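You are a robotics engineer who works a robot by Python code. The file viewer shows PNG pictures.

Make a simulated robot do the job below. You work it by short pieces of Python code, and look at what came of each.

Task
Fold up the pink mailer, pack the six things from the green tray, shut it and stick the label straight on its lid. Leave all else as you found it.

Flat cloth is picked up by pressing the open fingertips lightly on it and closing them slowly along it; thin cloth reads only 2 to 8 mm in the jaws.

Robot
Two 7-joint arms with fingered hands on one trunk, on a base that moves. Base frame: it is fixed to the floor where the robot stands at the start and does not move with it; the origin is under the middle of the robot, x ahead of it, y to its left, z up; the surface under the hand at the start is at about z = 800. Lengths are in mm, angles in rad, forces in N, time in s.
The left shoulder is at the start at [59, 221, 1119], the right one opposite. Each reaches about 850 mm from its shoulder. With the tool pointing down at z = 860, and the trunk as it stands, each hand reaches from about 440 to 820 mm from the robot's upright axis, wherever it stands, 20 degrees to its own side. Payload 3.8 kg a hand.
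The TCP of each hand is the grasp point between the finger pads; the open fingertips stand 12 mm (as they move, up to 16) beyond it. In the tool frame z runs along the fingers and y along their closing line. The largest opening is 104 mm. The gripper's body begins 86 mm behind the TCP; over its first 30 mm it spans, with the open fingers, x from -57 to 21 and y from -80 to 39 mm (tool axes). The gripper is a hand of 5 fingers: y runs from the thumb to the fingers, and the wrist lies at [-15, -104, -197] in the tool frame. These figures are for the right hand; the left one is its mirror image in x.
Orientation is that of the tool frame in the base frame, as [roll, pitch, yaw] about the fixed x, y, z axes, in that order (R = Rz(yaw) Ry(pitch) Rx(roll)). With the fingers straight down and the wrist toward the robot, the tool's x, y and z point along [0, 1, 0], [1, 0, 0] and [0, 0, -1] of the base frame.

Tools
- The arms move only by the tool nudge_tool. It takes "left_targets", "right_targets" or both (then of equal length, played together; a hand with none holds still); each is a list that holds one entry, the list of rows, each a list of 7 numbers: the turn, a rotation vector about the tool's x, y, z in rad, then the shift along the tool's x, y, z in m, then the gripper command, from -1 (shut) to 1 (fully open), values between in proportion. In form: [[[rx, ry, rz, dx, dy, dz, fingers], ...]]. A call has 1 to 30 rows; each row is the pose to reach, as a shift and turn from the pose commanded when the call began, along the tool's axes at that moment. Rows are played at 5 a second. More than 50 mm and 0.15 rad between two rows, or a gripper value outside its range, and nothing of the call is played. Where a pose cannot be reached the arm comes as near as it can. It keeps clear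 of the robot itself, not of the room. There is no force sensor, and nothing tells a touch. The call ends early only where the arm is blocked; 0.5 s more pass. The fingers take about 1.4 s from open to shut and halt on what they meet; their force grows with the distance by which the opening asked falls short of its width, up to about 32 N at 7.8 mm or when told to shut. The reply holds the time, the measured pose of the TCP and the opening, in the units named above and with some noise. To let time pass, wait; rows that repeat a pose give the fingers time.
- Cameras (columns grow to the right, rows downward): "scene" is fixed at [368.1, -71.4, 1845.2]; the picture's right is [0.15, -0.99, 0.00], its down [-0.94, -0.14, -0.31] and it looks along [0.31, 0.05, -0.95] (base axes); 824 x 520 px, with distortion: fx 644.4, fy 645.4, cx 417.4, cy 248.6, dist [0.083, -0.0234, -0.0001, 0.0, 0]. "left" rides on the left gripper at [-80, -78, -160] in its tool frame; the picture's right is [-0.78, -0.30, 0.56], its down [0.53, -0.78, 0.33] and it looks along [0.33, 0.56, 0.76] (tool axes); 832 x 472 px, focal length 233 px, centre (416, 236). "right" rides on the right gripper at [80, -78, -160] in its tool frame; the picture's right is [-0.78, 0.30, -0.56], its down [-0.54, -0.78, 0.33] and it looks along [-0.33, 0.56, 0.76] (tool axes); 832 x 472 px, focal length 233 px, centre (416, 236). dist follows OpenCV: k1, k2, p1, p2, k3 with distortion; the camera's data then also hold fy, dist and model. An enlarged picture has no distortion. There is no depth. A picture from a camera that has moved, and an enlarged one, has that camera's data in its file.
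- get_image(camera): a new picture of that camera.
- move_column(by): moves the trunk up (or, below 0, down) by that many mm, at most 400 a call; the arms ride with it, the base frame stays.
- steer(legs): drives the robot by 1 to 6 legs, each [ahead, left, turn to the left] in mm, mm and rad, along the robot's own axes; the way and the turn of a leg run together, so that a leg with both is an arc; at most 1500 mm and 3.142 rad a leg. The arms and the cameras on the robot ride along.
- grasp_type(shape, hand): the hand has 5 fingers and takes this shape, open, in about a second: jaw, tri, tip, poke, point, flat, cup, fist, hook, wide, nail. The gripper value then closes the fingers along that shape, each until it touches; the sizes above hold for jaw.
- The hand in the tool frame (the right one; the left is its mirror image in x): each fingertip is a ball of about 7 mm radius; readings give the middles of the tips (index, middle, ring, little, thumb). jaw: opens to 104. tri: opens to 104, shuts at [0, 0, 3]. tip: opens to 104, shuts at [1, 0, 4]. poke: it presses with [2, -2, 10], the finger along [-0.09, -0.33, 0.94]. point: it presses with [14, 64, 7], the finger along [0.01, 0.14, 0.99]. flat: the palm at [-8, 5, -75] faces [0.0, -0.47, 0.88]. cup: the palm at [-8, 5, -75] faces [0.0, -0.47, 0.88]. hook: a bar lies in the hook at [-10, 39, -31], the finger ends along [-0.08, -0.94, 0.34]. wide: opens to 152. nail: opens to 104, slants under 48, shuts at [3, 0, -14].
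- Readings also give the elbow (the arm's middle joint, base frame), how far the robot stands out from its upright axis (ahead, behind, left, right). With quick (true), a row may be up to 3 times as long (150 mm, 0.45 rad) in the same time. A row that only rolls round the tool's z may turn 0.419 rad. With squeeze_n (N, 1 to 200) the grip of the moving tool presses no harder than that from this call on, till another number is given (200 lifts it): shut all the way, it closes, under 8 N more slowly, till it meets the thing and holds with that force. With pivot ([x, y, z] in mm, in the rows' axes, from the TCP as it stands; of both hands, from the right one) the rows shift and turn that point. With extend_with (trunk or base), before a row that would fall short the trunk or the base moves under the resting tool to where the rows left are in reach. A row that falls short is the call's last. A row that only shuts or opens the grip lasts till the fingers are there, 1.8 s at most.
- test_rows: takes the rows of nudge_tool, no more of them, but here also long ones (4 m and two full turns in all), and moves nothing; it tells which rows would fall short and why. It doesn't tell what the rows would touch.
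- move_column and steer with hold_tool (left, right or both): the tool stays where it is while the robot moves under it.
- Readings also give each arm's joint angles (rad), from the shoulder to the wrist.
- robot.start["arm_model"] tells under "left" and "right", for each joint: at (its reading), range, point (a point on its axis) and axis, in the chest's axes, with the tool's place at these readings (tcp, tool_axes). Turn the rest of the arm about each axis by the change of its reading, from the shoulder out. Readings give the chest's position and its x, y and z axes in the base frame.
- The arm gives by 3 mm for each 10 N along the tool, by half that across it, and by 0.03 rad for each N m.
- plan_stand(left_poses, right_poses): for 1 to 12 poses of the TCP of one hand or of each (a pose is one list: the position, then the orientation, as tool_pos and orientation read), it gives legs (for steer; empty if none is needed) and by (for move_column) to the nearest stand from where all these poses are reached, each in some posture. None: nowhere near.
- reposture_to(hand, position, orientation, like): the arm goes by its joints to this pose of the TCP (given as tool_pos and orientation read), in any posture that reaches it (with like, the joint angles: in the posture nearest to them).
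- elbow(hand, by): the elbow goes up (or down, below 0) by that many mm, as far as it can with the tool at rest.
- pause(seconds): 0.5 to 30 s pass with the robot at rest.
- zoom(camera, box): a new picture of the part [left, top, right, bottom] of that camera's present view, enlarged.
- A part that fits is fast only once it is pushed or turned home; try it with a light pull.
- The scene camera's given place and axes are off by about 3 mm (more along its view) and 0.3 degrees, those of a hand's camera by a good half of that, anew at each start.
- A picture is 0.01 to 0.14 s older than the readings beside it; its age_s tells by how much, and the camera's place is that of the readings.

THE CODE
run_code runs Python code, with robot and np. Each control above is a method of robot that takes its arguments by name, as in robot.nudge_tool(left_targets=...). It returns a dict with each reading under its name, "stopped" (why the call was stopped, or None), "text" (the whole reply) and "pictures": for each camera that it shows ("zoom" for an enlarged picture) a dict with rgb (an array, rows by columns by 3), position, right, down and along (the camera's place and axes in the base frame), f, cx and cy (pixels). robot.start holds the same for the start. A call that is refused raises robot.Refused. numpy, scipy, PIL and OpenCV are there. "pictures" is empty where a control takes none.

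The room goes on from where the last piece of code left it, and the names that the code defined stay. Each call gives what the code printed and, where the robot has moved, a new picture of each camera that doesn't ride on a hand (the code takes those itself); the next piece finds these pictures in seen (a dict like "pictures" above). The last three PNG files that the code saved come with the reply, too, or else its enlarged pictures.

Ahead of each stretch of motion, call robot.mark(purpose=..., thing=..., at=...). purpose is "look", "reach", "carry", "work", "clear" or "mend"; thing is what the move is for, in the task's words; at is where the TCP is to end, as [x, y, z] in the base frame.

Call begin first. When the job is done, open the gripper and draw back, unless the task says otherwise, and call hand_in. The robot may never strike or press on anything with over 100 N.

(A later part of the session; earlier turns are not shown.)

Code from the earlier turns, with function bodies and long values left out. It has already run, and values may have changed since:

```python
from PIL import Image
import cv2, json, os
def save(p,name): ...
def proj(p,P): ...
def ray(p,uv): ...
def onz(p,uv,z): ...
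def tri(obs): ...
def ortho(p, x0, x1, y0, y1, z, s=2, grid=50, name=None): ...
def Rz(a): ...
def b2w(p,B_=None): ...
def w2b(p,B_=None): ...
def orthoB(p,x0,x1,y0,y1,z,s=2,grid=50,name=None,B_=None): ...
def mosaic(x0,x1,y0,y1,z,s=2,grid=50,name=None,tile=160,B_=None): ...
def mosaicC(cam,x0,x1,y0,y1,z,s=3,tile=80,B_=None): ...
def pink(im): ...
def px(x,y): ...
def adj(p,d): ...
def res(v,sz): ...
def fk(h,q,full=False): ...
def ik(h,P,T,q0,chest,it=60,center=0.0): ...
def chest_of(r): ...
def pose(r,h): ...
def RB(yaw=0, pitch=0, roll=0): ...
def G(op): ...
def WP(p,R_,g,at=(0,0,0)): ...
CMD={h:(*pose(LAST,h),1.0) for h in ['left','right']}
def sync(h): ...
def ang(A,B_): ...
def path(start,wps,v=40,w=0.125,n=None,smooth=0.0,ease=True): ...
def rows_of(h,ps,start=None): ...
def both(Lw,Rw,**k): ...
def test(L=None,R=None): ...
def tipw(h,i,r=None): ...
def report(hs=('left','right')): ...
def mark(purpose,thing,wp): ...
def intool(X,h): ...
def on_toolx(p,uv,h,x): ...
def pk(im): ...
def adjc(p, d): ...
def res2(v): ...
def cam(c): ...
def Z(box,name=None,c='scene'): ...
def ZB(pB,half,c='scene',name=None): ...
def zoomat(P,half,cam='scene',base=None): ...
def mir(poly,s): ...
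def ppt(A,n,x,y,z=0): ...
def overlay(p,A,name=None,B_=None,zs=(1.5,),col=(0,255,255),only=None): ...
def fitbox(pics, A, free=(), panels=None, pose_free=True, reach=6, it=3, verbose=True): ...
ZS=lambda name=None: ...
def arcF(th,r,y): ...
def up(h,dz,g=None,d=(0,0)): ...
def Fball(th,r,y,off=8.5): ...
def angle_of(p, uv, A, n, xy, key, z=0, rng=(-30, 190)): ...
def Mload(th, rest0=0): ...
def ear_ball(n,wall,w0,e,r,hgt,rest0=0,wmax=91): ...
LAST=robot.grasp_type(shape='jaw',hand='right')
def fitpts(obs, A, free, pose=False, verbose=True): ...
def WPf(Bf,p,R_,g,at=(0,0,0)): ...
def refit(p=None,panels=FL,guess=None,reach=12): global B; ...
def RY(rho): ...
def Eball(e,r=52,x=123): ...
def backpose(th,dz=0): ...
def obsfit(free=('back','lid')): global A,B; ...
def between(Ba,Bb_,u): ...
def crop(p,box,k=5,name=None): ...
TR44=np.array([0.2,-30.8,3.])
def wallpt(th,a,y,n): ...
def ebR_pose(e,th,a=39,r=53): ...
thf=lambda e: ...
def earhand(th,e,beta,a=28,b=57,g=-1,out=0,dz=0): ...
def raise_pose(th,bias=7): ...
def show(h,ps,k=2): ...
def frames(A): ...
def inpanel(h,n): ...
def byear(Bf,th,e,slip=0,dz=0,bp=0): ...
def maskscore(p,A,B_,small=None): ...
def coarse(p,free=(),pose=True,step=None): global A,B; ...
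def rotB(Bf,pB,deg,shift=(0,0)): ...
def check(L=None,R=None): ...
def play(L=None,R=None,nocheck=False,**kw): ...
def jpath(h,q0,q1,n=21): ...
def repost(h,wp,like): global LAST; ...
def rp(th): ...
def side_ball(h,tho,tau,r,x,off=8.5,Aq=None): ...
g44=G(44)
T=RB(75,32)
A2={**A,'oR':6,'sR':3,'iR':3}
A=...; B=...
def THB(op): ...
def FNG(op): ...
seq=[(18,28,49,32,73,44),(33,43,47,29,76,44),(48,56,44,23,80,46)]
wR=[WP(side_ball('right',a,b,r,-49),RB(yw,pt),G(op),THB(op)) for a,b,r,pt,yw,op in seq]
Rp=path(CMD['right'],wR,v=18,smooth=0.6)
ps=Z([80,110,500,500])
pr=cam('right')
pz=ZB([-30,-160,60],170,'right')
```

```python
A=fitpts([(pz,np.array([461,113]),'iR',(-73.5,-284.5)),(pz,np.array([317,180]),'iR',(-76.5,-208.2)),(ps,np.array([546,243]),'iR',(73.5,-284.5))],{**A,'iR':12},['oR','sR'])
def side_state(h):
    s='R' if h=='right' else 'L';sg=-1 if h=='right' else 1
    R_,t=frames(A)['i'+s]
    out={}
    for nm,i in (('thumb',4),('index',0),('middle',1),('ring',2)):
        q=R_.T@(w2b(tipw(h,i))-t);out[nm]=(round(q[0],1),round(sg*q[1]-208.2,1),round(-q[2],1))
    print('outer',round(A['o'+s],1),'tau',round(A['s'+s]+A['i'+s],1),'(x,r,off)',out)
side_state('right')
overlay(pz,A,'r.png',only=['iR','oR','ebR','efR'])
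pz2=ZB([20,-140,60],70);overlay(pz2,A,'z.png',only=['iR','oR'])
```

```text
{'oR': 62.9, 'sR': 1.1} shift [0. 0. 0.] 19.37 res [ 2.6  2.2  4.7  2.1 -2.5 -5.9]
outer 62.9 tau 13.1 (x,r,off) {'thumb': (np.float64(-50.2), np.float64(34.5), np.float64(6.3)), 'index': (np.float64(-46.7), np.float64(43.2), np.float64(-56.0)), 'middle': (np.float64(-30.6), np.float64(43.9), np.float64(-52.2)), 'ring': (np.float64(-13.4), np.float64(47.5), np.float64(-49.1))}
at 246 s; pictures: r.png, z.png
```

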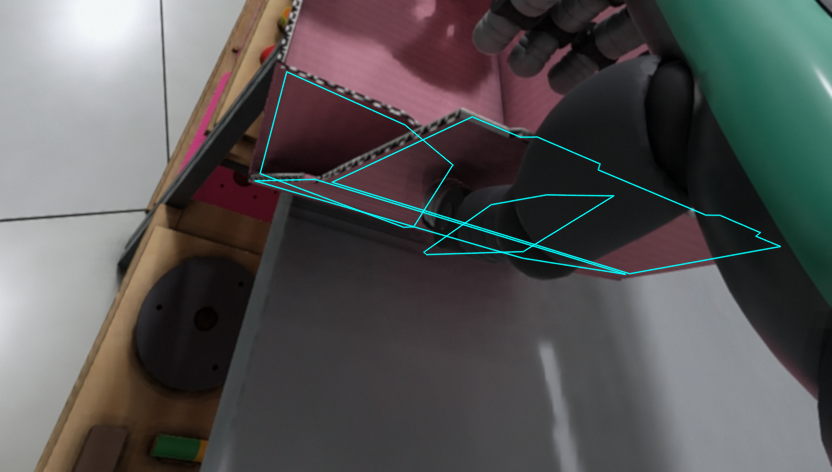

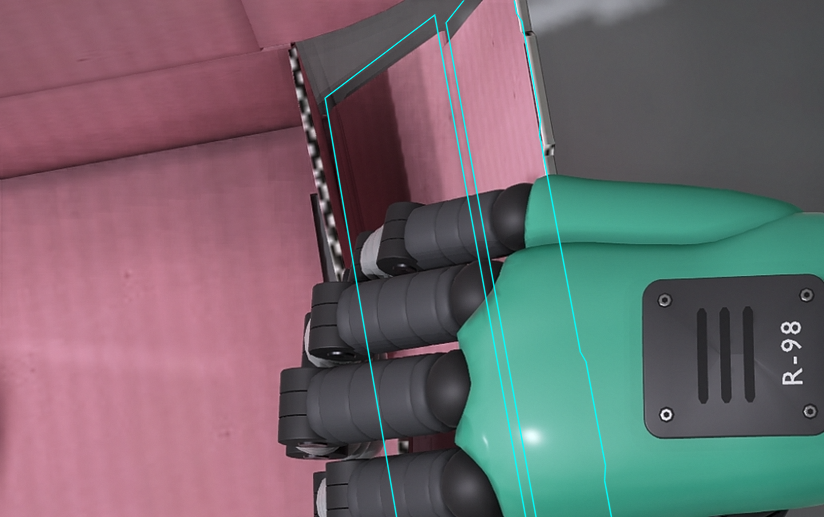

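```python
B,A=fitbox([ps],A,free=['back','lid'],panels=['iL','oL','tuck','wL','wR','lid'],reach=6,it=3)
seq=[(74,22,36,20,83,52),(84,36,36,16,87,58),(86,56,34,11,90,62)]
wR=[WP(side_ball('right',a,b,r,-49),RB(yw,pt),G(op),THB(op)) for a,b,r,pt,yw,op in seq]
print([w2b(w[0]).round(0) for w in wR])
Rp=path(CMD['right'],wR,v=16,smooth=0.6)
mark('work','pink mailer: right side panel',wR[-1])
play(R=Rp);report(['left'])
A.update(oR=86,sR=28,iR=28,ebR=88,efR=88)
ps=Z([80,110,500,500]);pr=cam('right')
overlay(ps,A,'ov.png')
pz=ZB([-30,-110,70],170,'right');overlay(pz,A,'r.png',only=['iR','oR','ebR','efR'])
```

```text
shift in B [-1.8  0.9  0. ] angle 18.65 {'back': np.float64(88.6), 'lid': np.float64(-2.5)} n 162 med 0.3
[array([ -45., -120.,  134.]), array([-47., -85., 134.]), array([-49., -67., 124.])]
NOTE ["right joints allow a turn about the tool's z of: [3.84, -2.618]"]
right tcpB [-50.8 -69.2 122.9] err [-2.  -2.  -0.7] rot [-0.7 -0.1 -0.4] open 62.7 
   index [6.2, 36.9, 4.7] [-56.8 -32.  124.9] thumb [0.2, -42.3, 3.3] [ -51.3 -110.2  112.1] 
   q [1.255, 0.867, -1.054, 1.913, 1.857, -1.159, -0.75] elbowB [-262.4 -435.8  236.2]
left tcpB [30.  85.7 30.5] err [-0.  -0.1  5.3] rot [ 0.4 -0.7  0.1] open 0.0 
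   index [-5.7, 6.9, 3.7] [30.6 80.  22.7] thumb [0.5, -6.2, 1.5] [29.  92.1 30.9] 
   q [0.379, 0.407, -0.525, 2.182, 0.164, -1.342, -0.752] elbowB [-325.5  323.3   57.6]
at 248 s; pictures: scene, ov.png, r.png
```

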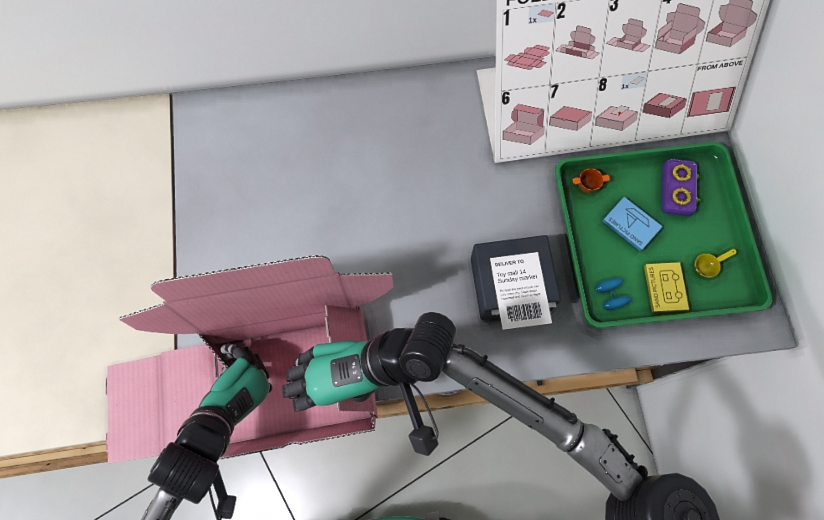

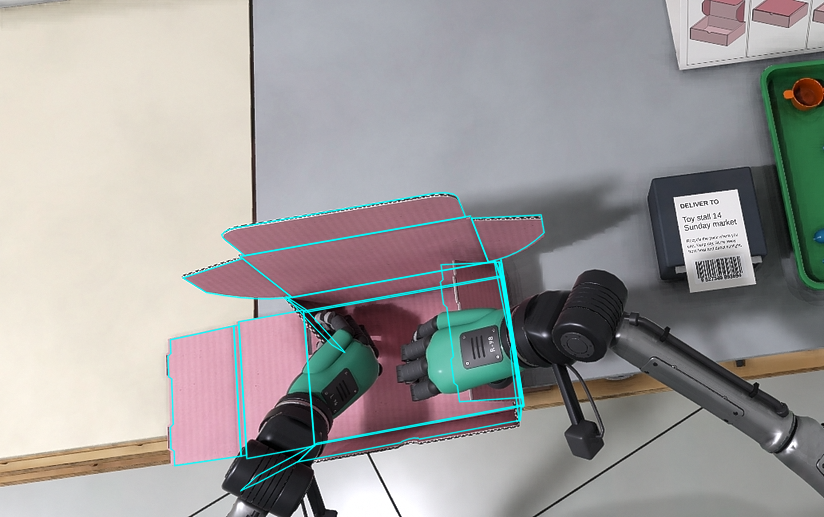

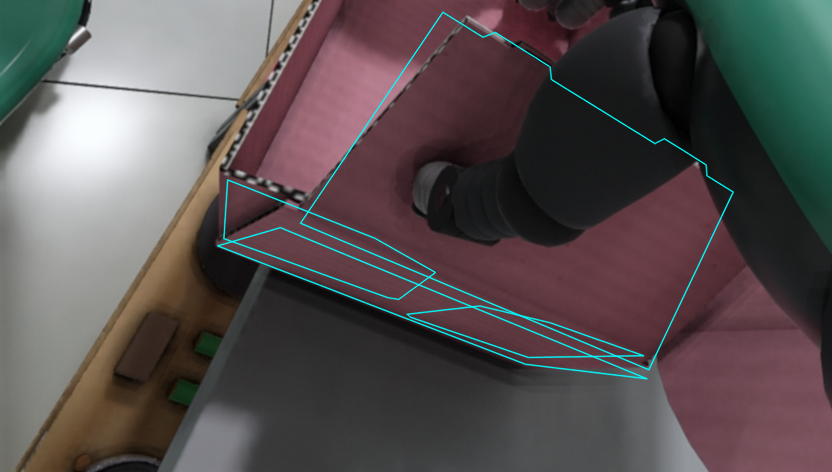

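```python
B,A=fitbox([ps],A,free=['back','lid','br'],panels=['iL','oL','tuck','wL','wR','lid'],reach=6,it=3)
A=fitpts([(pz,np.array([466,19]),'iR',(-73.5,-284.5)),(pz,np.array([301,206]),'iR',(-76.5,-208.2)),(ps,np.array([454,262]),'iR',(73.5,-284.5))],{**A,'iR':22},['oR','sR'])
side_state('right')
pz3=ZB([-75,-122,75],60,'right');overlay(pz3,A,'r.png',only=['iR','oR','efR','front']);save(pz3,'r2.png')
pz2=ZB([60,-115,90],50);save(pz2,'z.png')
```

```text
shift in B [-1.1  2.9  0. ] angle 18.16 {'back': np.float64(88.5), 'lid': np.float64(-2.2), 'br': np.float64(-0.4)} n 182 med 0.33
{'oR': 89.7, 'sR': 10.8} shift [0. 0. 0.] 18.16 res [-2.8  1.2 -0.2 -1.  -1.2 -2.4]
outer 89.7 tau 32.8 (x,r,off) {'thumb': (np.float64(-49.3), np.float64(28.5), np.float64(6.5)), 'index': (np.float64(-55.4), np.float64(80.8), np.float64(-52.9)), 'middle': (np.float64(-38.7), np.float64(82.3), np.float64(-53.6)), 'ring': (np.float64(-21.7), np.float64(84.3), np.float64(-50.9))}
at 248 s; pictures: r.png, r2.png, z.png
```

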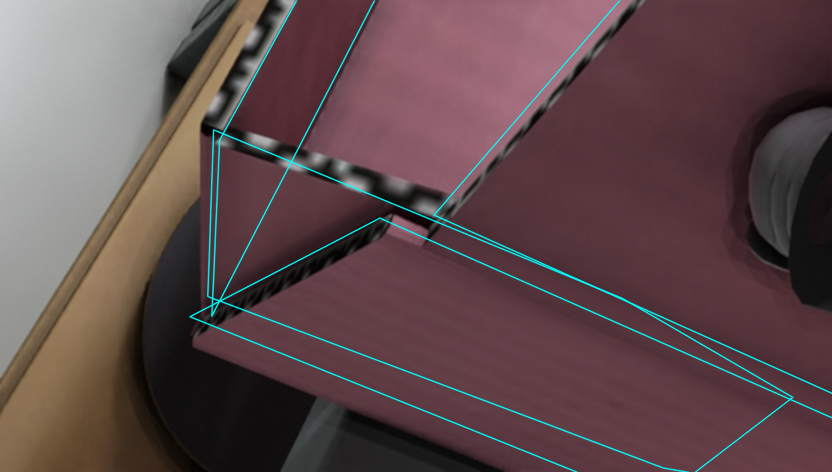

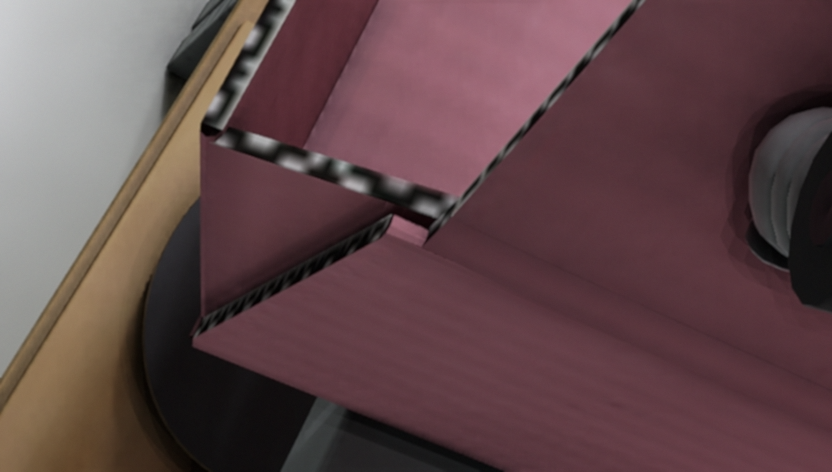

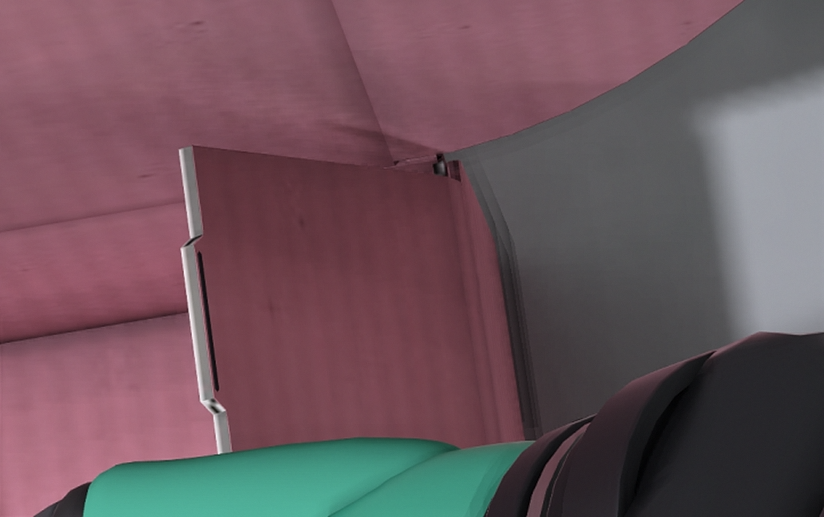

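```python
seq=[(90,52,30,12,90,62),(90,70,29,12,90,62),(90,86,28,12,90,60)]
wR=[WP(side_ball('right',a,b,r,-48,off=7.5),RB(yw,pt),G(op),THB(op)) for a,b,r,pt,yw,op in seq]
wR+=[WP(side_ball('right',90,86,28,-48,off=7.5),RB(90,12),G(36),THB(36)),WP(side_ball('right',90,86,28,-48,off=7.5),RB(90,9),G(22),THB(22))]
print([w2b(w[0]).round(0) for w in wR])
Rp=path(CMD['right'],wR[:3],v=12,smooth=0.6)
Rp+=path(Rp[-1],wR[3:],v=6)
mark('work','pink mailer: right inner wall',wR[-1])
play(R=Rp);report(['left'])
A.update(oR=90,sR=43,iR=43)
ps=Z([80,110,500,500]);pr=cam('right')
overlay(ps,A,'ov.png')
pz=ZB([-40,-90,70],150,'right');overlay(pz,A,'r.png',only=['iR','oR','efR'])
```

```text
[array([-48., -64., 121.]), array([-48., -58., 113.]), array([-48., -55., 105.]), array([-48., -67., 102.]), array([-48., -74., 100.])]
NOTE ["right joints allow a turn about the tool's z of: [3.84, -2.618]"]
right tcpB [-48.6 -71.7 102. ] err [-0.8  1.8  2. ] rot [ 0.1  0.1 -0.4] open 19.5 
   index [6.0, 17.8, 3.5] [-54.5 -53.6 101.4] thumb [0.7, -12.1, 1.3] [-49.4 -83.5  98.8] 
   q [1.223, 0.864, -1.072, 1.908, 1.817, -1.143, -0.757] elbowB [-261.3 -435.6  229.8]
left tcpB [30.3 83.5 31.3] err [-0.   0.3  6.1] rot [ 0.5 -0.5 -0. ] open 0.0 
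   index [-5.7, 6.9, 3.7] [31.  77.8 23.5] thumb [0.5, -6.2, 1.5] [29.3 89.8 31.7] 
   q [0.379, 0.407, -0.527, 2.182, 0.166, -1.342, -0.752] elbowB [-327.2  317.6   57.6]
at 251 s; pictures: scene, ov.png, r.png
```

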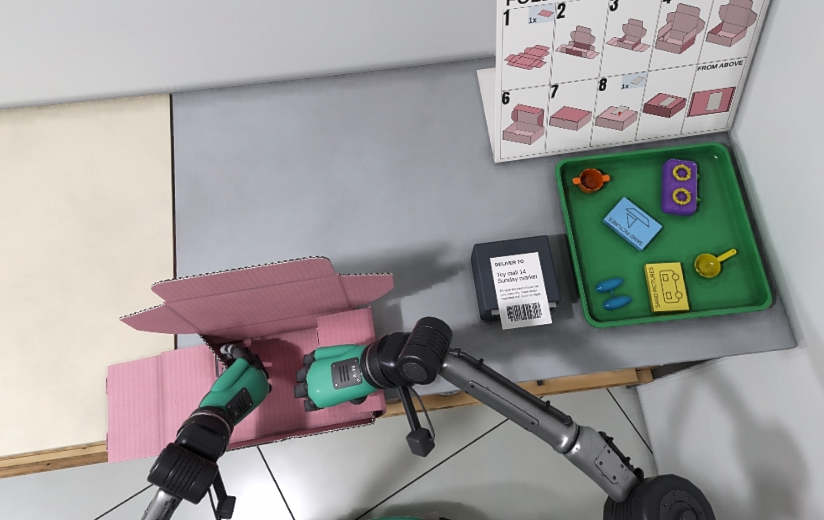

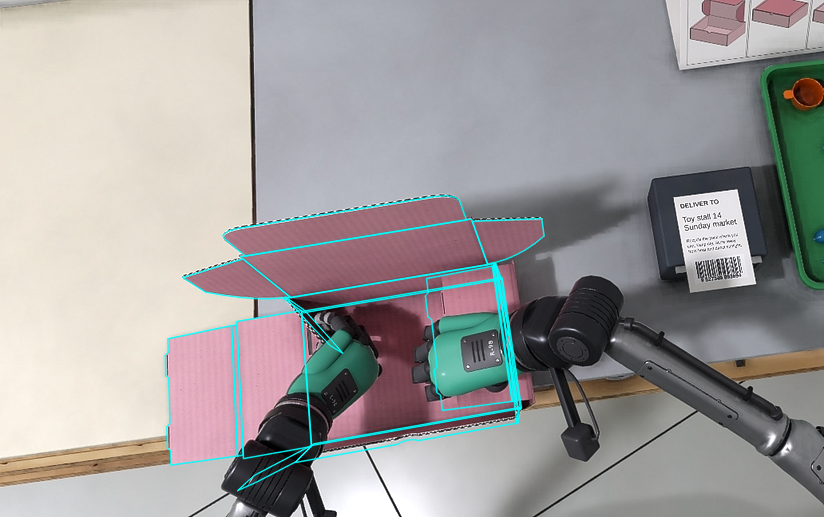

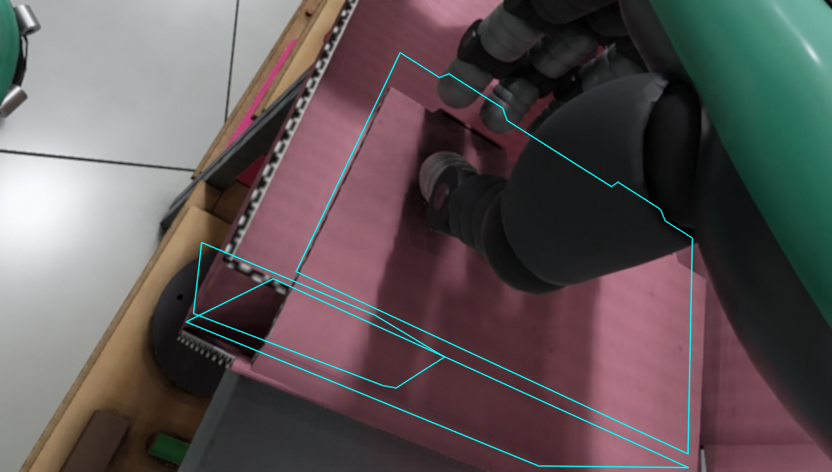

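```python
B,A=fitbox([ps],A,free=['back','lid','br'],panels=['iL','oL','tuck','wL','wR','lid'],reach=6,it=3)
A=fitpts([(pz,np.array([392,88]),'iR',(-73.5,-284.5,-1.5)),(pz,np.array([252,361]),'iR',(-76.5,-208.2,-1.5)),(ps,np.array([442,275]),'iR',(73.5,-284.5,-1.5))],{**A,'iR':45},['oR','sR'])
A['front']=80
side_state('right')
overlay(pz,A,'r.png',only=['iR','oR','efR','front'])
pz2=ZB([20,-100,80],60);overlay(pz2,A,'z.png',only=['iR','oR'])
pl=ZB([-20,-80,70],150,'left');overlay(pl,A,'l.png',only=['iR','oR','efR','ebR','front'])
```

```text
shift in B [-0.1 -0.5  0. ] angle 18.13 {'back': np.float64(88.5), 'lid': np.float64(-2.0), 'br': np.float64(-0.4)} n 179 med 0.33
{'oR': 75.9, 'sR': 50.3} shift [0. 0. 0.] 18.13 res [-0.   1.5  2.7 -2.   2.  -1.5]
outer 75.9 tau 95.3 (x,r,off) {'thumb': (np.float64(-49.3), np.float64(58.3), np.float64(8.7)), 'index': (np.float64(-54.4), np.float64(88.2), np.float64(6.5)), 'middle': (np.float64(-37.4), np.float64(89.1), np.float64(5.9)), 'ring': (np.float64(-20.7), np.float64(88.7), np.float64(9.6))}
at 251 s; pictures: r.png, z.png, l.png
```

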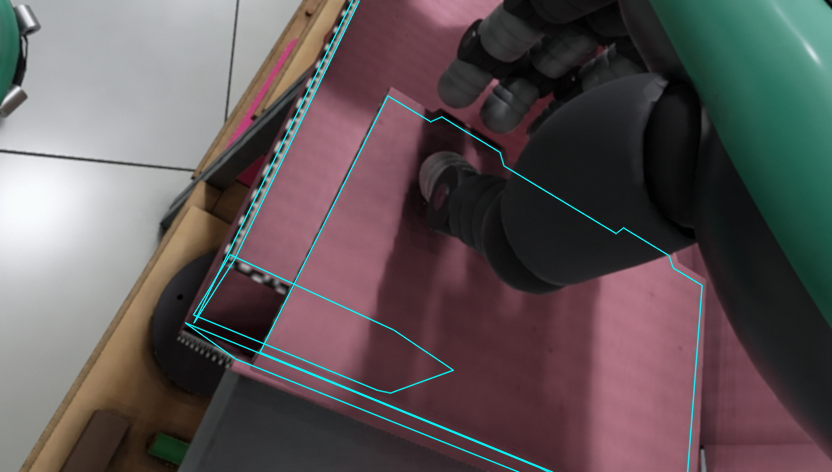

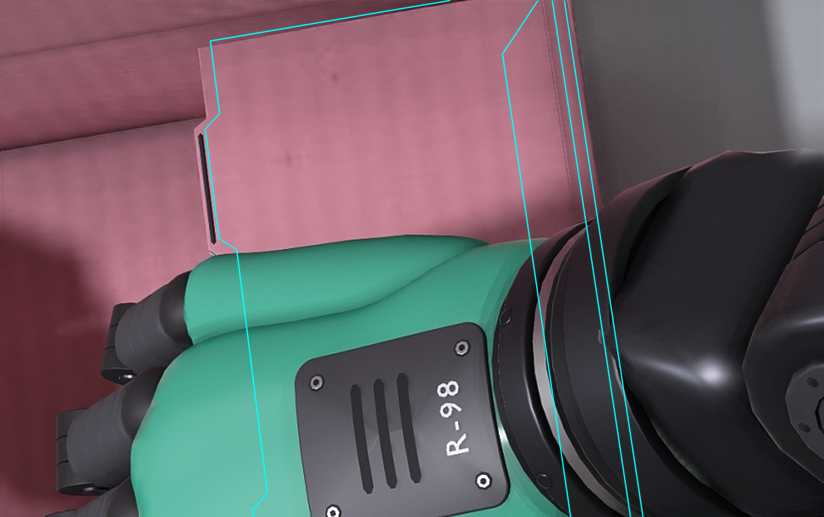

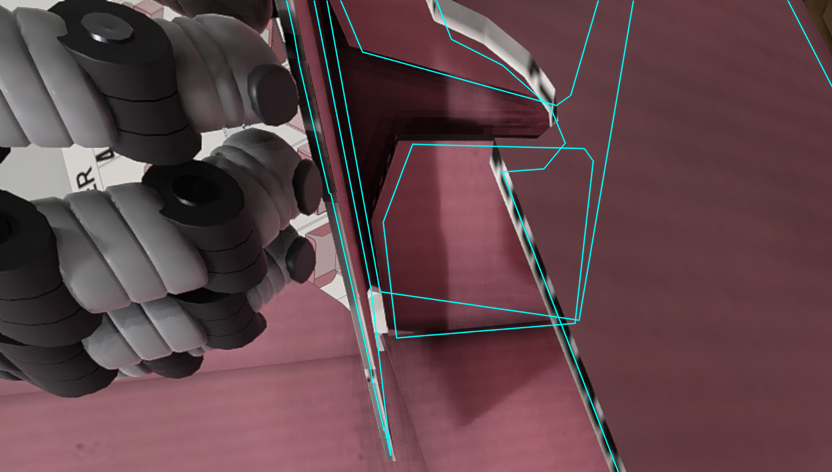

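```python
def lagg(ps,g0,k=1):
    # delays the gripper by k rows, as the arm follows its aim later than the fingers do
    gs=[g0]*k+[p[2] for p in ps];ps=ps+[ps[-1]]*k
    return [(p[0],p[1],g) for p,g in zip(ps,gs)]
tb=lambda op:np.array([0.6,-(op/2+7.7)+6.3,1.5])
P0=np.array([-49,-85,0.])
wR=[WP(P0+[0,0,92],RB(84,19,2),G(22),tb(22)),WP(P0+[0,0,90],RB(64,14,7),G(7),tb(7)),WP(P0+[0,0,90],RB(60,0,7),G(6),tb(6))]
Rp=lagg(path(CMD['right'],wR,v=8,w=0.1,smooth=0.4),CMD['right'][2])
print(len(Rp),w2b(CMD['right'][0]),[w2b(w[0]).round(1) for w in wR])
mark('work','pink mailer: right inner wall',wR[-1])
play(R=Rp);report(['left'])
A.update(oR=76,sR=54,iR=50)
ps=Z([80,110,500,500]);pr=cam('right')
overlay(ps,A,'ov.png')
pz=ZB([-40,-90,70],150,'right');overlay(pz,A,'r.png',only=['iR','oR','efR'])
pl=ZB([-20,-80,70],150,'left');overlay(pl,A,'l.png',only=['iR','oR','efR','ebR','front'])
side_state('right')
```

```text
11 [-47.7 -73.1 100. ] [array([-47.2, -73.9,  97.4]), array([-46.4, -81.4,  92.6]), array([-46.1, -81.6,  91.4])]
NOTE ["right joints allow a turn about the tool's z of: [2.793, -2.967]"]
right tcpB [-46.5 -81.7  93.3] err [-0.4 -0.1  1.9] rot [-0.4 -0.6 -0.4] open 4.5 
   index [5.5, 10.1, 4.0] [-46.5 -70.   89.9] thumb [0.2, -9.8, 2.8] [-51.9 -89.9  90.6] 
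   q [1.29, 0.918, -1.161, 2.047, 1.477, -1.089, -0.026] elbowB [-267.9 -449.4  242.4]
left tcpB [30.3 83.9 31.2] err [-0.   0.2  6. ] rot [ 0.5 -0.5 -0. ] open 0.0 
   index [-5.7, 6.9, 3.7] [31.  78.2 23.4] thumb [0.5, -6.2, 1.5] [29.3 90.2 31.6] 
   q [0.379, 0.407, -0.525, 2.182, 0.166, -1.342, -0.752] elbowB [-325.   314.6   57.5]
outer 76 tau 104 (x,r,off) {'thumb': (np.float64(-51.9), np.float64(48.9), np.float64(9.5)), 'index': (np.float64(-46.5), np.float64(68.8), np.float64(8.7)), 'middle': (np.float64(-32.8), np.float64(58.7), np.float64(7.5)), 'ring': (np.float64(-17.7), np.float64(51.3), np.float64(9.2))}
at 253 s; pictures: scene, ov.png, r.png, l.png
```

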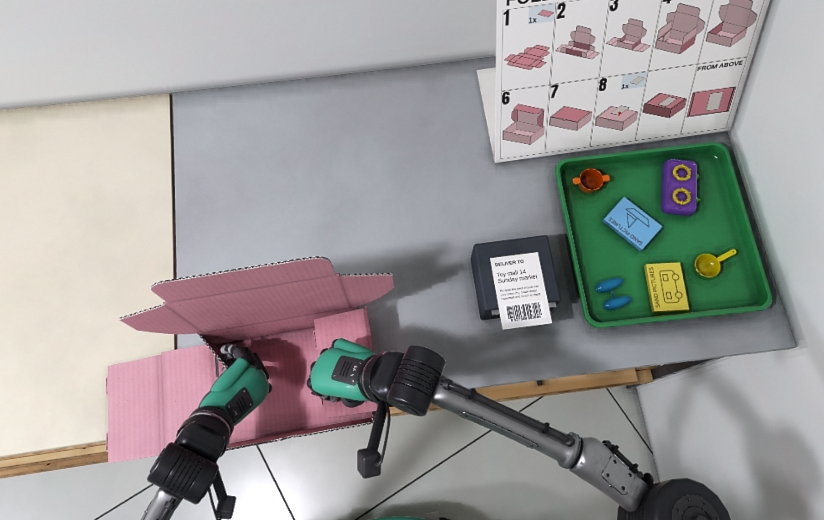

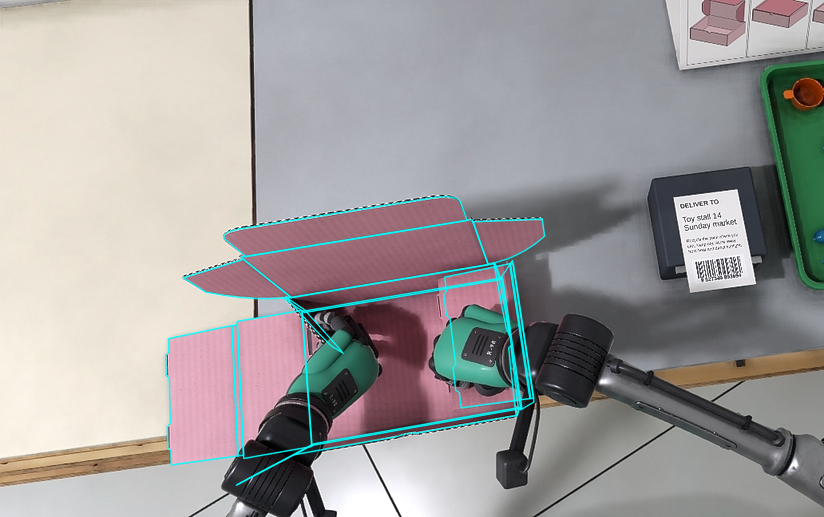

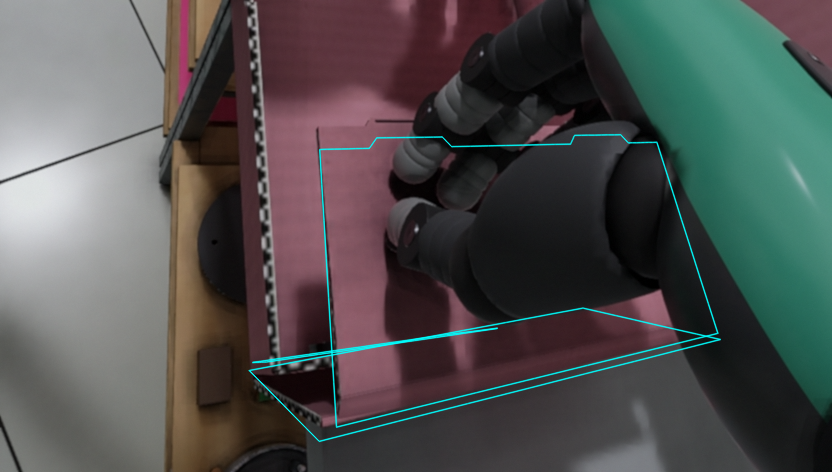

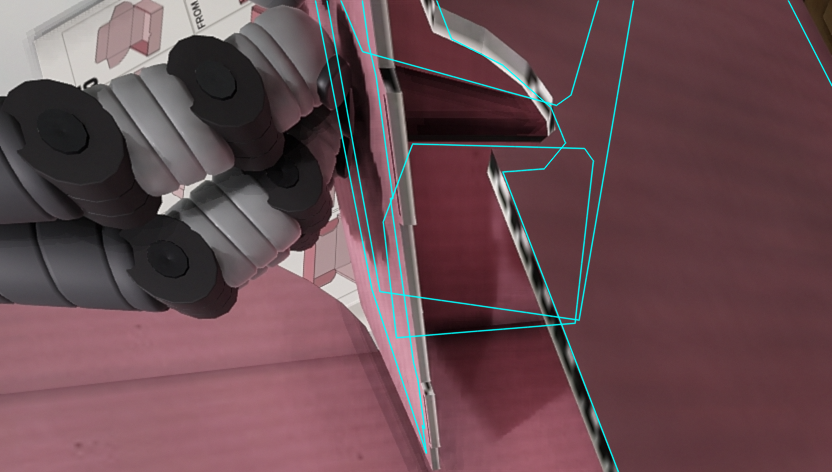

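```python
A=fitpts([(pz,np.array([318,128]),'iR',(-73.5,-284.5,-1.5)),(pz,np.array([338,417]),'iR',(-76.5,-208.2,-1.5)),(ps,np.array([438,279]),'iR',(73.5,-284.5,-1.5))],{**A,'iR':50},['oR','sR'])
side_state('right')
mf=lambda op:np.array([-11,op/2+7,4.0])
M0=w2b(CMD['right'][0]+CMD['right'][1]@mf(6));print(M0,w2b(tipw('right',1)))
wR=[WP(M0,RB(76,-6,6),G(12),mf(12)),WP(M0,RB(88,-6,4),G(40),mf(40)),WP(M0,RB(90,-3,3),G(66),mf(66)),WP(M0,RB(90,14,2),G(66),mf(66))]
Rp=path(CMD['right'],wR,v=7,w=0.1,smooth=0.0)
Rp=lagg(Rp,CMD['right'][2])
print(len(Rp))
mark('work','pink mailer: right inner wall',wR[-1])
play(R=Rp);report(['left'])
ps=Z([80,110,500,500]);pr=cam('right')
overlay(ps,A,'ov.png')
pz=ZB([-40,-110,70],150,'right');overlay(pz,A,'r.png',only=['iR','oR','efR'])
pl=ZB([-20,-80,70],150,'left');overlay(pl,A,'l.png',only=['iR','oR','efR','ebR','front'])
side_state('right')
```

```text
{'oR': 79.7, 'sR': 51.7} shift [0. 0. 0.] 18.13 res [ 0.6  1.   0.3 -2.9  1.9 -2.3]
outer 79.7 tau 101.7 (x,r,off) {'thumb': (np.float64(-51.9), np.float64(43.6), np.float64(9.6)), 'index': (np.float64(-46.5), np.float64(63.5), np.float64(9.2)), 'middle': (np.float64(-32.8), np.float64(53.5), np.float64(7.8)), 'ring': (np.float64(-17.7), np.float64(46.1), np.float64(9.4))}
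[-32.1 -78.1  86.1] [-32.8 -80.1  88.6]
13
NOTE ["right joints allow a turn about the tool's z of: [3.316, -2.443]"]
right tcpB [ -44.  -118.2   81. ] err [-1.  -0.2  0.3] rot [-0.2 -0.1 -0.3] open 68.0 
   index [5.5, 40.3, 4.4] [-49.4 -78.1  86.5] thumb [-0.4, -41.7, 3.3] [ -43.9 -157.9   67.9] 
   q [1.121, 0.963, -1.021, 1.834, 1.977, -1.143, -0.988] elbowB [-289.4 -456.4  222.1]
left tcpB [30.3 83.9 31.2] err [-0.   0.2  6. ] rot [ 0.5 -0.5 -0. ] open 0.0 
   index [-5.7, 6.9, 3.7] [31.  78.2 23.4] thumb [0.5, -6.2, 1.5] [29.3 90.2 31.6] 
   q [0.38, 0.407, -0.525, 2.183, 0.166, -1.344, -0.752] elbowB [-325.   314.6   57.5]
outer 79.7 tau 101.7 (x,r,off) {'thumb': (np.float64(-43.9), np.float64(-24.0), np.float64(-14.3)), 'index': (np.float64(-49.4), np.float64(55.6), np.float64(5.7)), 'middle': (np.float64(-33.2), np.float64(56.3), np.float64(5.3)), 'ring': (np.float64(-14.8), np.float64(56.0), np.float64(7.7))}
at 256 s; pictures: scene, ov.png, r.png, l.png
```

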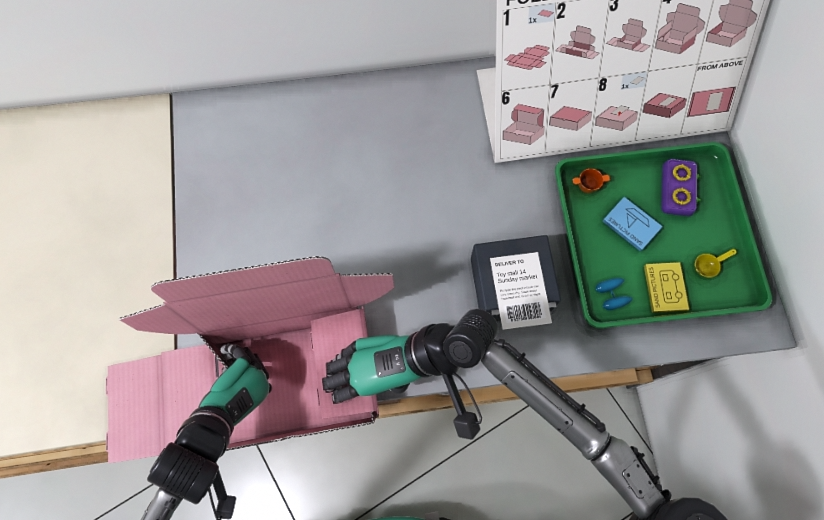

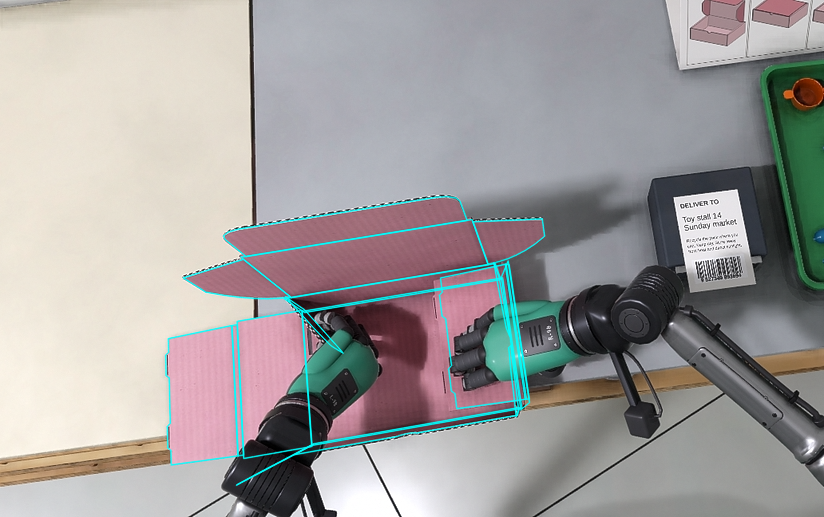

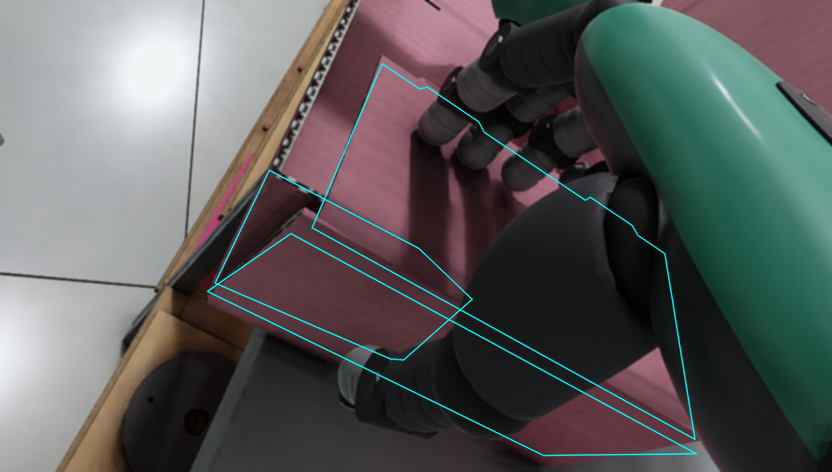

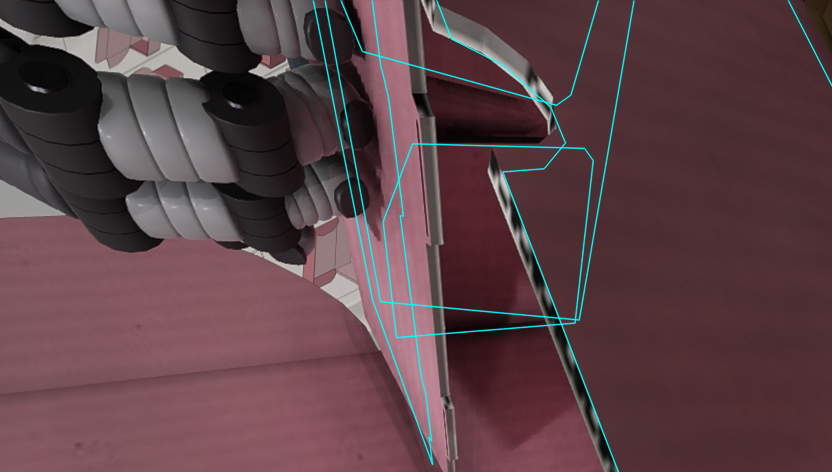

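```python
def pinch_pose(h,tho,tau,r,x,pitch,ty=131.3,roll=0):
    sg=-1 if h=='right' else 1
    F=side_ball(h,tho,tau,r,x)
    sep=(ty-sg*F[1])/np.cos(np.radians(pitch));op=max(sep-14.7,0)
    at=np.array([11*sg,op/2+7,4.0])
    return WP(F,RB(-90*sg,pitch,-sg*roll),G(op),at)
seq=[(87,108,53,13,135),(89,122,55,9,132),(90,138,57,5,131.5),(90,152,58,2,131.3),(90,161,59,0,131.3)]
wR=[pinch_pose('right',a,b,r,-32,pt,ty,roll=1) for a,b,r,pt,ty in seq]
print([(w2b(w[0]).round(0),round((w[2]+1)*52)) for w in wR])
Rp=lagg(path(CMD['right'],wR,v=7,w=0.1,smooth=0.3),CMD['right'][2])
print(len(Rp))
mark('work','pink mailer: right inner wall',wR[-1])
play(R=Rp);report(['left'])
A.update(oR=90,sR=80,iR=80,front=88)
ps=Z([80,110,500,500]);pr=cam('right')
overlay(ps,A,'ov.png')
pz=ZB([-40,-110,50],150,'right');overlay(pz,A,'r.png',only=['iR','oR','efR'])
pl=ZB([0,-100,40],120,'left');save(pl,'l.png')
side_state('right')
```

```text
[(array([ -43., -103.,   75.]), 53), (array([ -43., -100.,   61.]), 50), (array([ -43., -102.,   47.]), 44), (array([ -43., -107.,   38.]), 34), (array([ -43., -110.,   32.]), 27)]
12
NOTE ["right joints allow a turn about the tool's z of: [3.316, -2.618]"]
right tcpB [ -43.4 -106.8   38.2] err [-0.4  3.4  6. ] rot [ 0.6 -0.4 -0. ] open 40.0 
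   index [5.7, 27.6, 4.2] [-49.1 -79.1  34.4] thumb [-0.5, -24.7, 3.3] [ -42.9 -131.4   34.6] 
   q [1.208, 0.874, -1.176, 1.847, 1.712, -1.162, -0.817] elbowB [-263.9 -438.4  223.1]
left tcpB [30.4 84.5 31.2] err [0.1 0.8 6. ] rot [ 0.4 -0.6 -0.1] open 0.0 
   index [-5.7, 6.9, 3.7] [31.1 78.7 23.4] thumb [0.5, -6.2, 1.5] [29.4 90.8 31.6] 
   q [0.379, 0.407, -0.527, 2.178, 0.166, -1.339, -0.752] elbowB [-324.8  318.3   55.8]
outer 90 tau 160 (x,r,off) {'thumb': (np.float64(-42.9), np.float64(37.1), np.float64(-28.6)), 'index': (np.float64(-49.1), np.float64(55.6), np.float64(20.3)), 'middle': (np.float64(-32.1), np.float64(55.3), np.float64(20.7)), 'ring': (np.float64(-15.7), np.float64(51.5), np.float64(19.6))}
at 259 s; pictures: scene, ov.png, r.png, l.png
```

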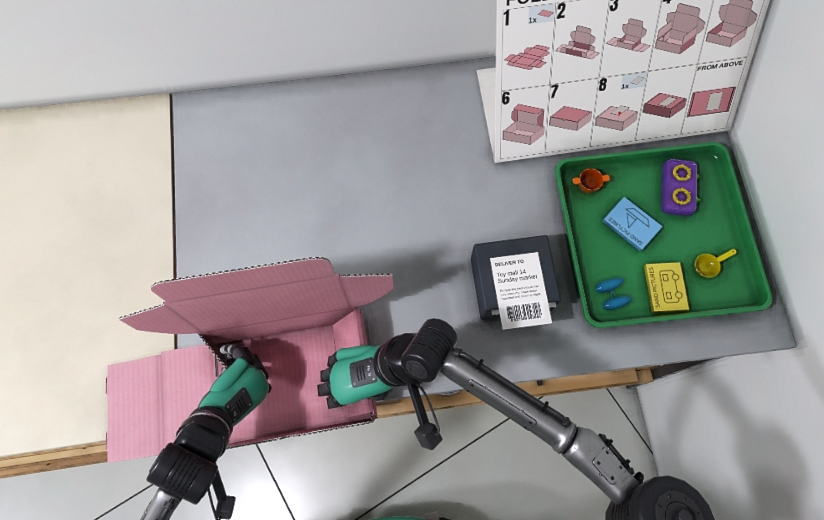

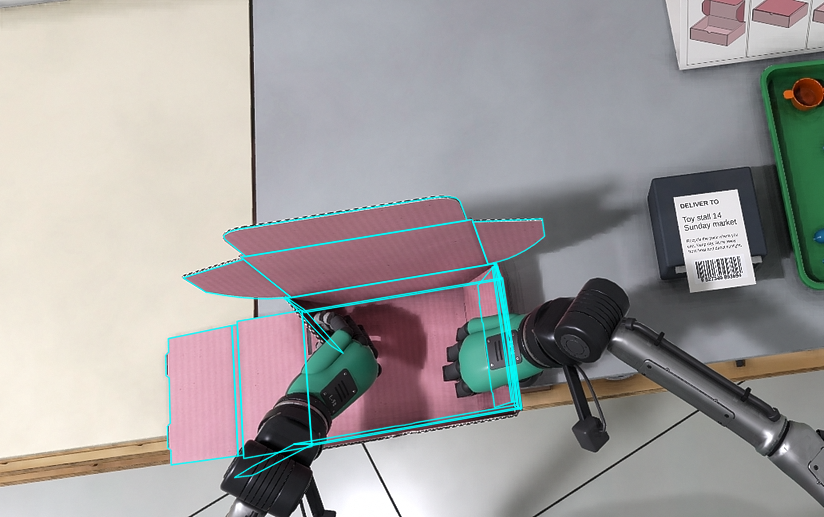

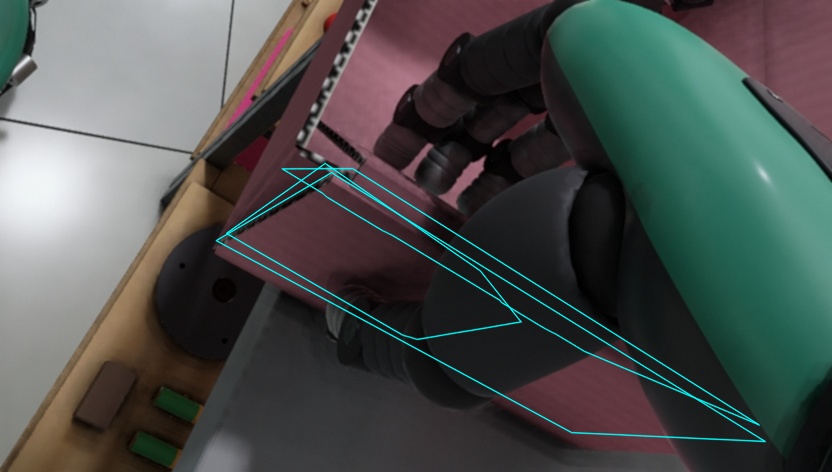

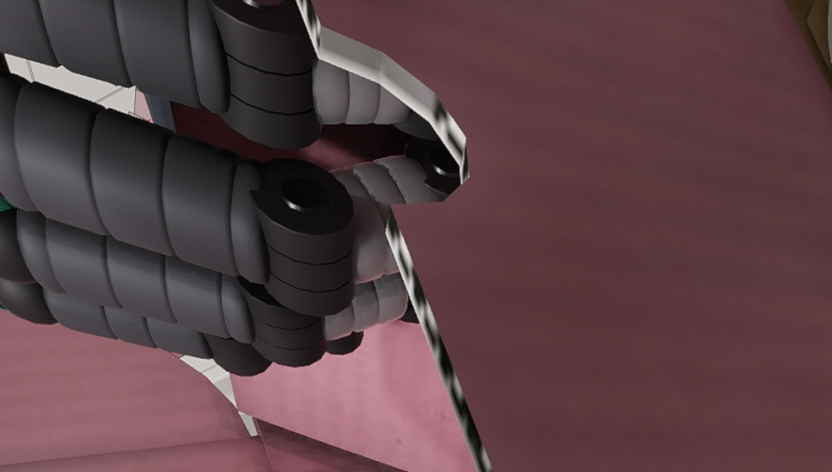

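```python
pz2=ZB([45,-105,50],45);save(pz2,'z.png')
pz3=ZB([-65,-112,70],70,'right');save(pz3,'r.png')
pz4=ZB([-65,-112,60],45);save(pz4,'z2.png')
print(LAST['right_fingertips'],[w2b(tipw('right',i)).round(1) for i in range(5)])
```

```text
[[5.7, 27.6, 4.2], [-11.3, 27.9, 3.6], [-27.7, 25.5, 0.2], [-41.9, 25.7, -11.8], [-0.5, -24.7, 3.3]] [array([-49.1, -79.1,  34.4]), array([-32.1, -78.8,  34.8]), array([-15.7, -81.2,  38. ]), array([ -1.3, -81.2,  49.8]), array([ -42.9, -131.4,   34.6])]
at 259 s; pictures: z.png, r.png, z2.png
```

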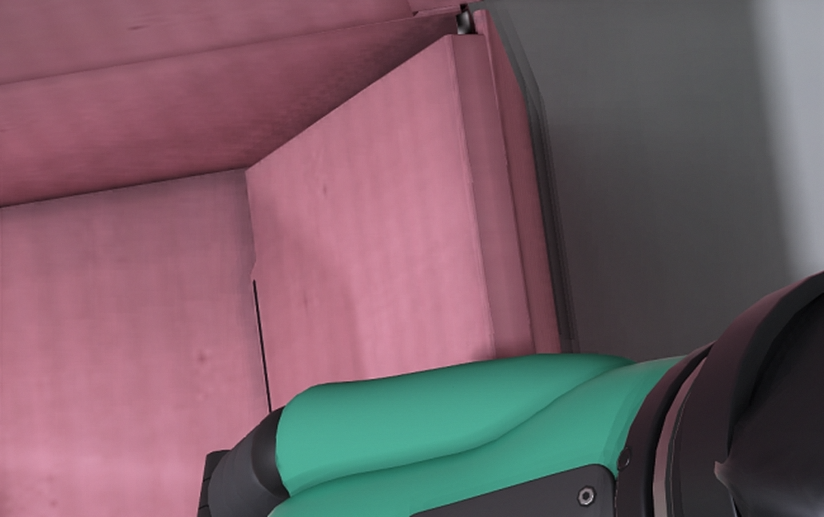

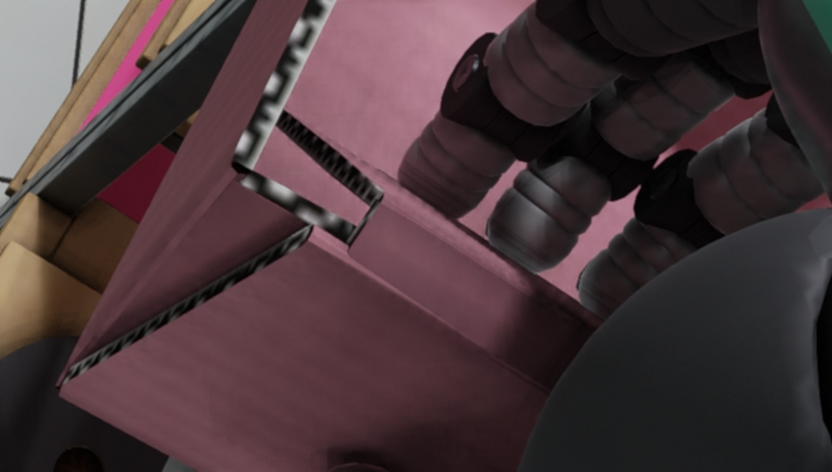

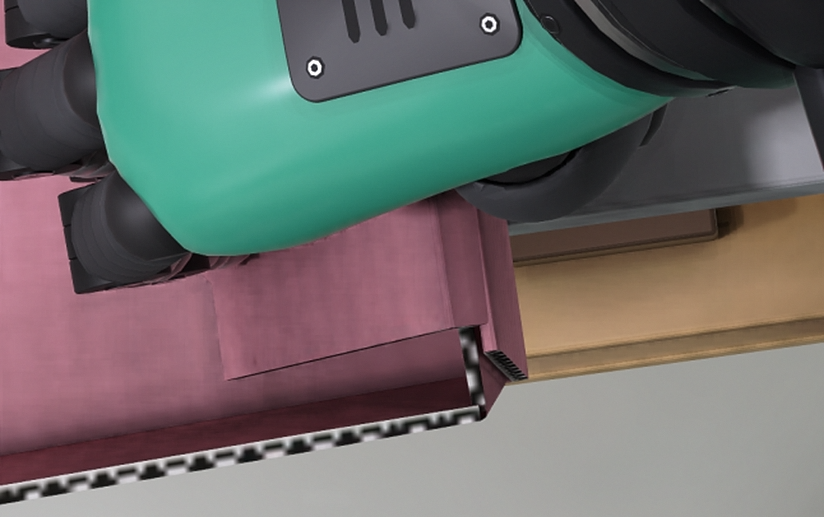

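```python
obs=[(pz2,np.array([246,170]),'iR',(73.5,-284.5,-1.5)),(pz4,np.array([226,379]),'iR',(-73.5,-284.5,-1.5)),(pz2,np.array([450,35]),'iR',(76.5,-208.2,-1.5)),(pz4,np.array([457,327]),'iR',(-76.5,-208.2,-1.5)),(pz3,np.array([383,197]),'iR',(-76.5,-208.2,-1.5)),(pz3,np.array([313,226]),'oR',(-80.5,-201.8,-1.5)),(pz3,np.array([60,394]),'oR',(-80.5,-123.3,-1.5))]
Aq,Bq=fitpts(obs,A,['oR','sR','iR'],pose=True)
print(ppt(Aq,'iR',0,-284.5,0),ppt(Aq,'iR',0,-288,0),ppt(Aq,'iR',0,-208.2,0))
A_old,B_old=A,B
A=Aq;side_state('right')
print(angle_of(pz4,np.array([478,410]),A,'front',(-157.8,-120.8),'front'))
overlay(pz3,A,'r.png',B_=Bq,only=['iR','oR','sR','efR','front'],zs=(-1.5,))
```

```text
{'oR': 92.3, 'sR': 4.5, 'iR': 139.3} shift [-1.3 -0.4  0. ] 18.29 res [-0.6 -1.   0.4 -1.  -0.5 -1.3 -0.1 -1.5 -0.7 -0.4 -1.5 -0.6 -2.3 -1.2 -0.  -0.   0. ]
[  0.  -77.   21.5] [  0.  -75.   18.6] [   0.  -120.    84.6]
outer 92.3 tau 143.8 (x,r,off) {'thumb': (np.float64(-42.9), np.float64(34.8), np.float64(-37.6)), 'index': (np.float64(-49.1), np.float64(64.5), np.float64(5.5)), 'middle': (np.float64(-32.1), np.float64(64.3), np.float64(5.9)), 'ring': (np.float64(-15.7), np.float64(60.3), np.float64(5.7))}
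(np.float64(81.0), np.float64(7.8))
at 259 s; pictures: r.png
```

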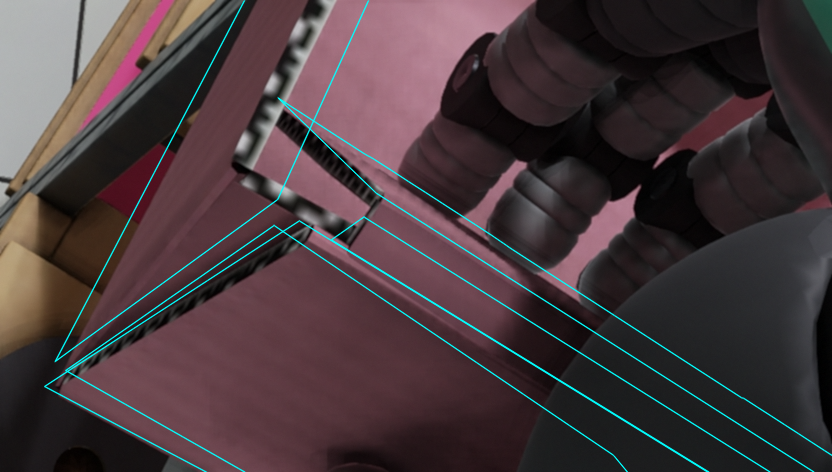

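```python
A=A_old
for nm,a,b in [('inner top',(457,327),(383,197)),('strip/outer',(483,324),(350,247)),('outer top',(488,352),(313,226)),('outer bottom',(527,378),(60,394)),('front top',(484,416),(238,165))]:
    r_=tri([(pz4,np.array(a,float)),(pz3,np.array(b,float))]);print(nm,r_ if not isinstance(r_,tuple) else (w2b(r_[0]).round(1),r_[1:]), w2b(r_) if not isinstance(r_,tuple) else '')
def orthoX(p,x,y0,y1,z0,z1,s=8,grid=10,name=None):
    W=int((y1-y0)*s);H=int((z1-z0)*s)
    yy=y1-np.arange(W)/s;zz=z1-np.arange(H)/s
    Zz,Y=np.meshgrid(zz,yy,indexing='ij');P=b2w(np.stack([np.full_like(Y,x),Y,Zz],-1))
    uv=proj(p,P).astype(np.float32);im=cv2.remap(p['rgb'],uv[...,0],uv[...,1],cv2.INTER_CUBIC).copy()
    im=np.clip(im.astype(float)*1.6,0,255).astype(np.uint8)
    for z in range(int(np.ceil(z0/grid))*grid,int(z1)+1,grid):
        r=int((z1-z)*s);cv2.putText(im,str(z),(2,r+4),0,0.4,(0,255,255),1)
        for y in range(int(np.ceil(y0/grid))*grid,int(y1)+1,grid):
            cv2.drawMarker(im,(int((y1-y)*s),r),(0,255,255),cv2.MARKER_CROSS,6,1)
    for y in range(int(np.ceil(y0/grid))*grid,int(y1)+1,grid): cv2.putText(im,str(y),(int((y1-y)*s)-12,12),0,0.4,(0,255,255),1)
    if name: Image.fromarray(im).save(name)
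    return im
pz5=ZB([-76,-118,75],45,'right');save(pz5,'r.png')
_=orthoX(pz5,-77.5,-140,-85,50,100,s=14,name='o.png')
pz6=ZB([70,-118,80],22);save(pz6,'z.png')
```

```text
inner top (array([ -78.2, -119.8,   87.1]), (array([1.1, 1.1]),)) 
strip/outer (array([ -77.8, -123.8,   82.2]), (array([1.3, 1.3]),)) 
outer top (array([ -82.2, -123.8,   81.8]), (array([1.3, 1.3]),)) 
outer bottom (array([ -81. , -125.4,    2.5]), (array([1.7, 1.7]),)) 
front top (array([ -91.5, -121.5,   79.9]), (array([1.4, 1.4]),))
at 259 s; pictures: r.png, o.png, z.png
```

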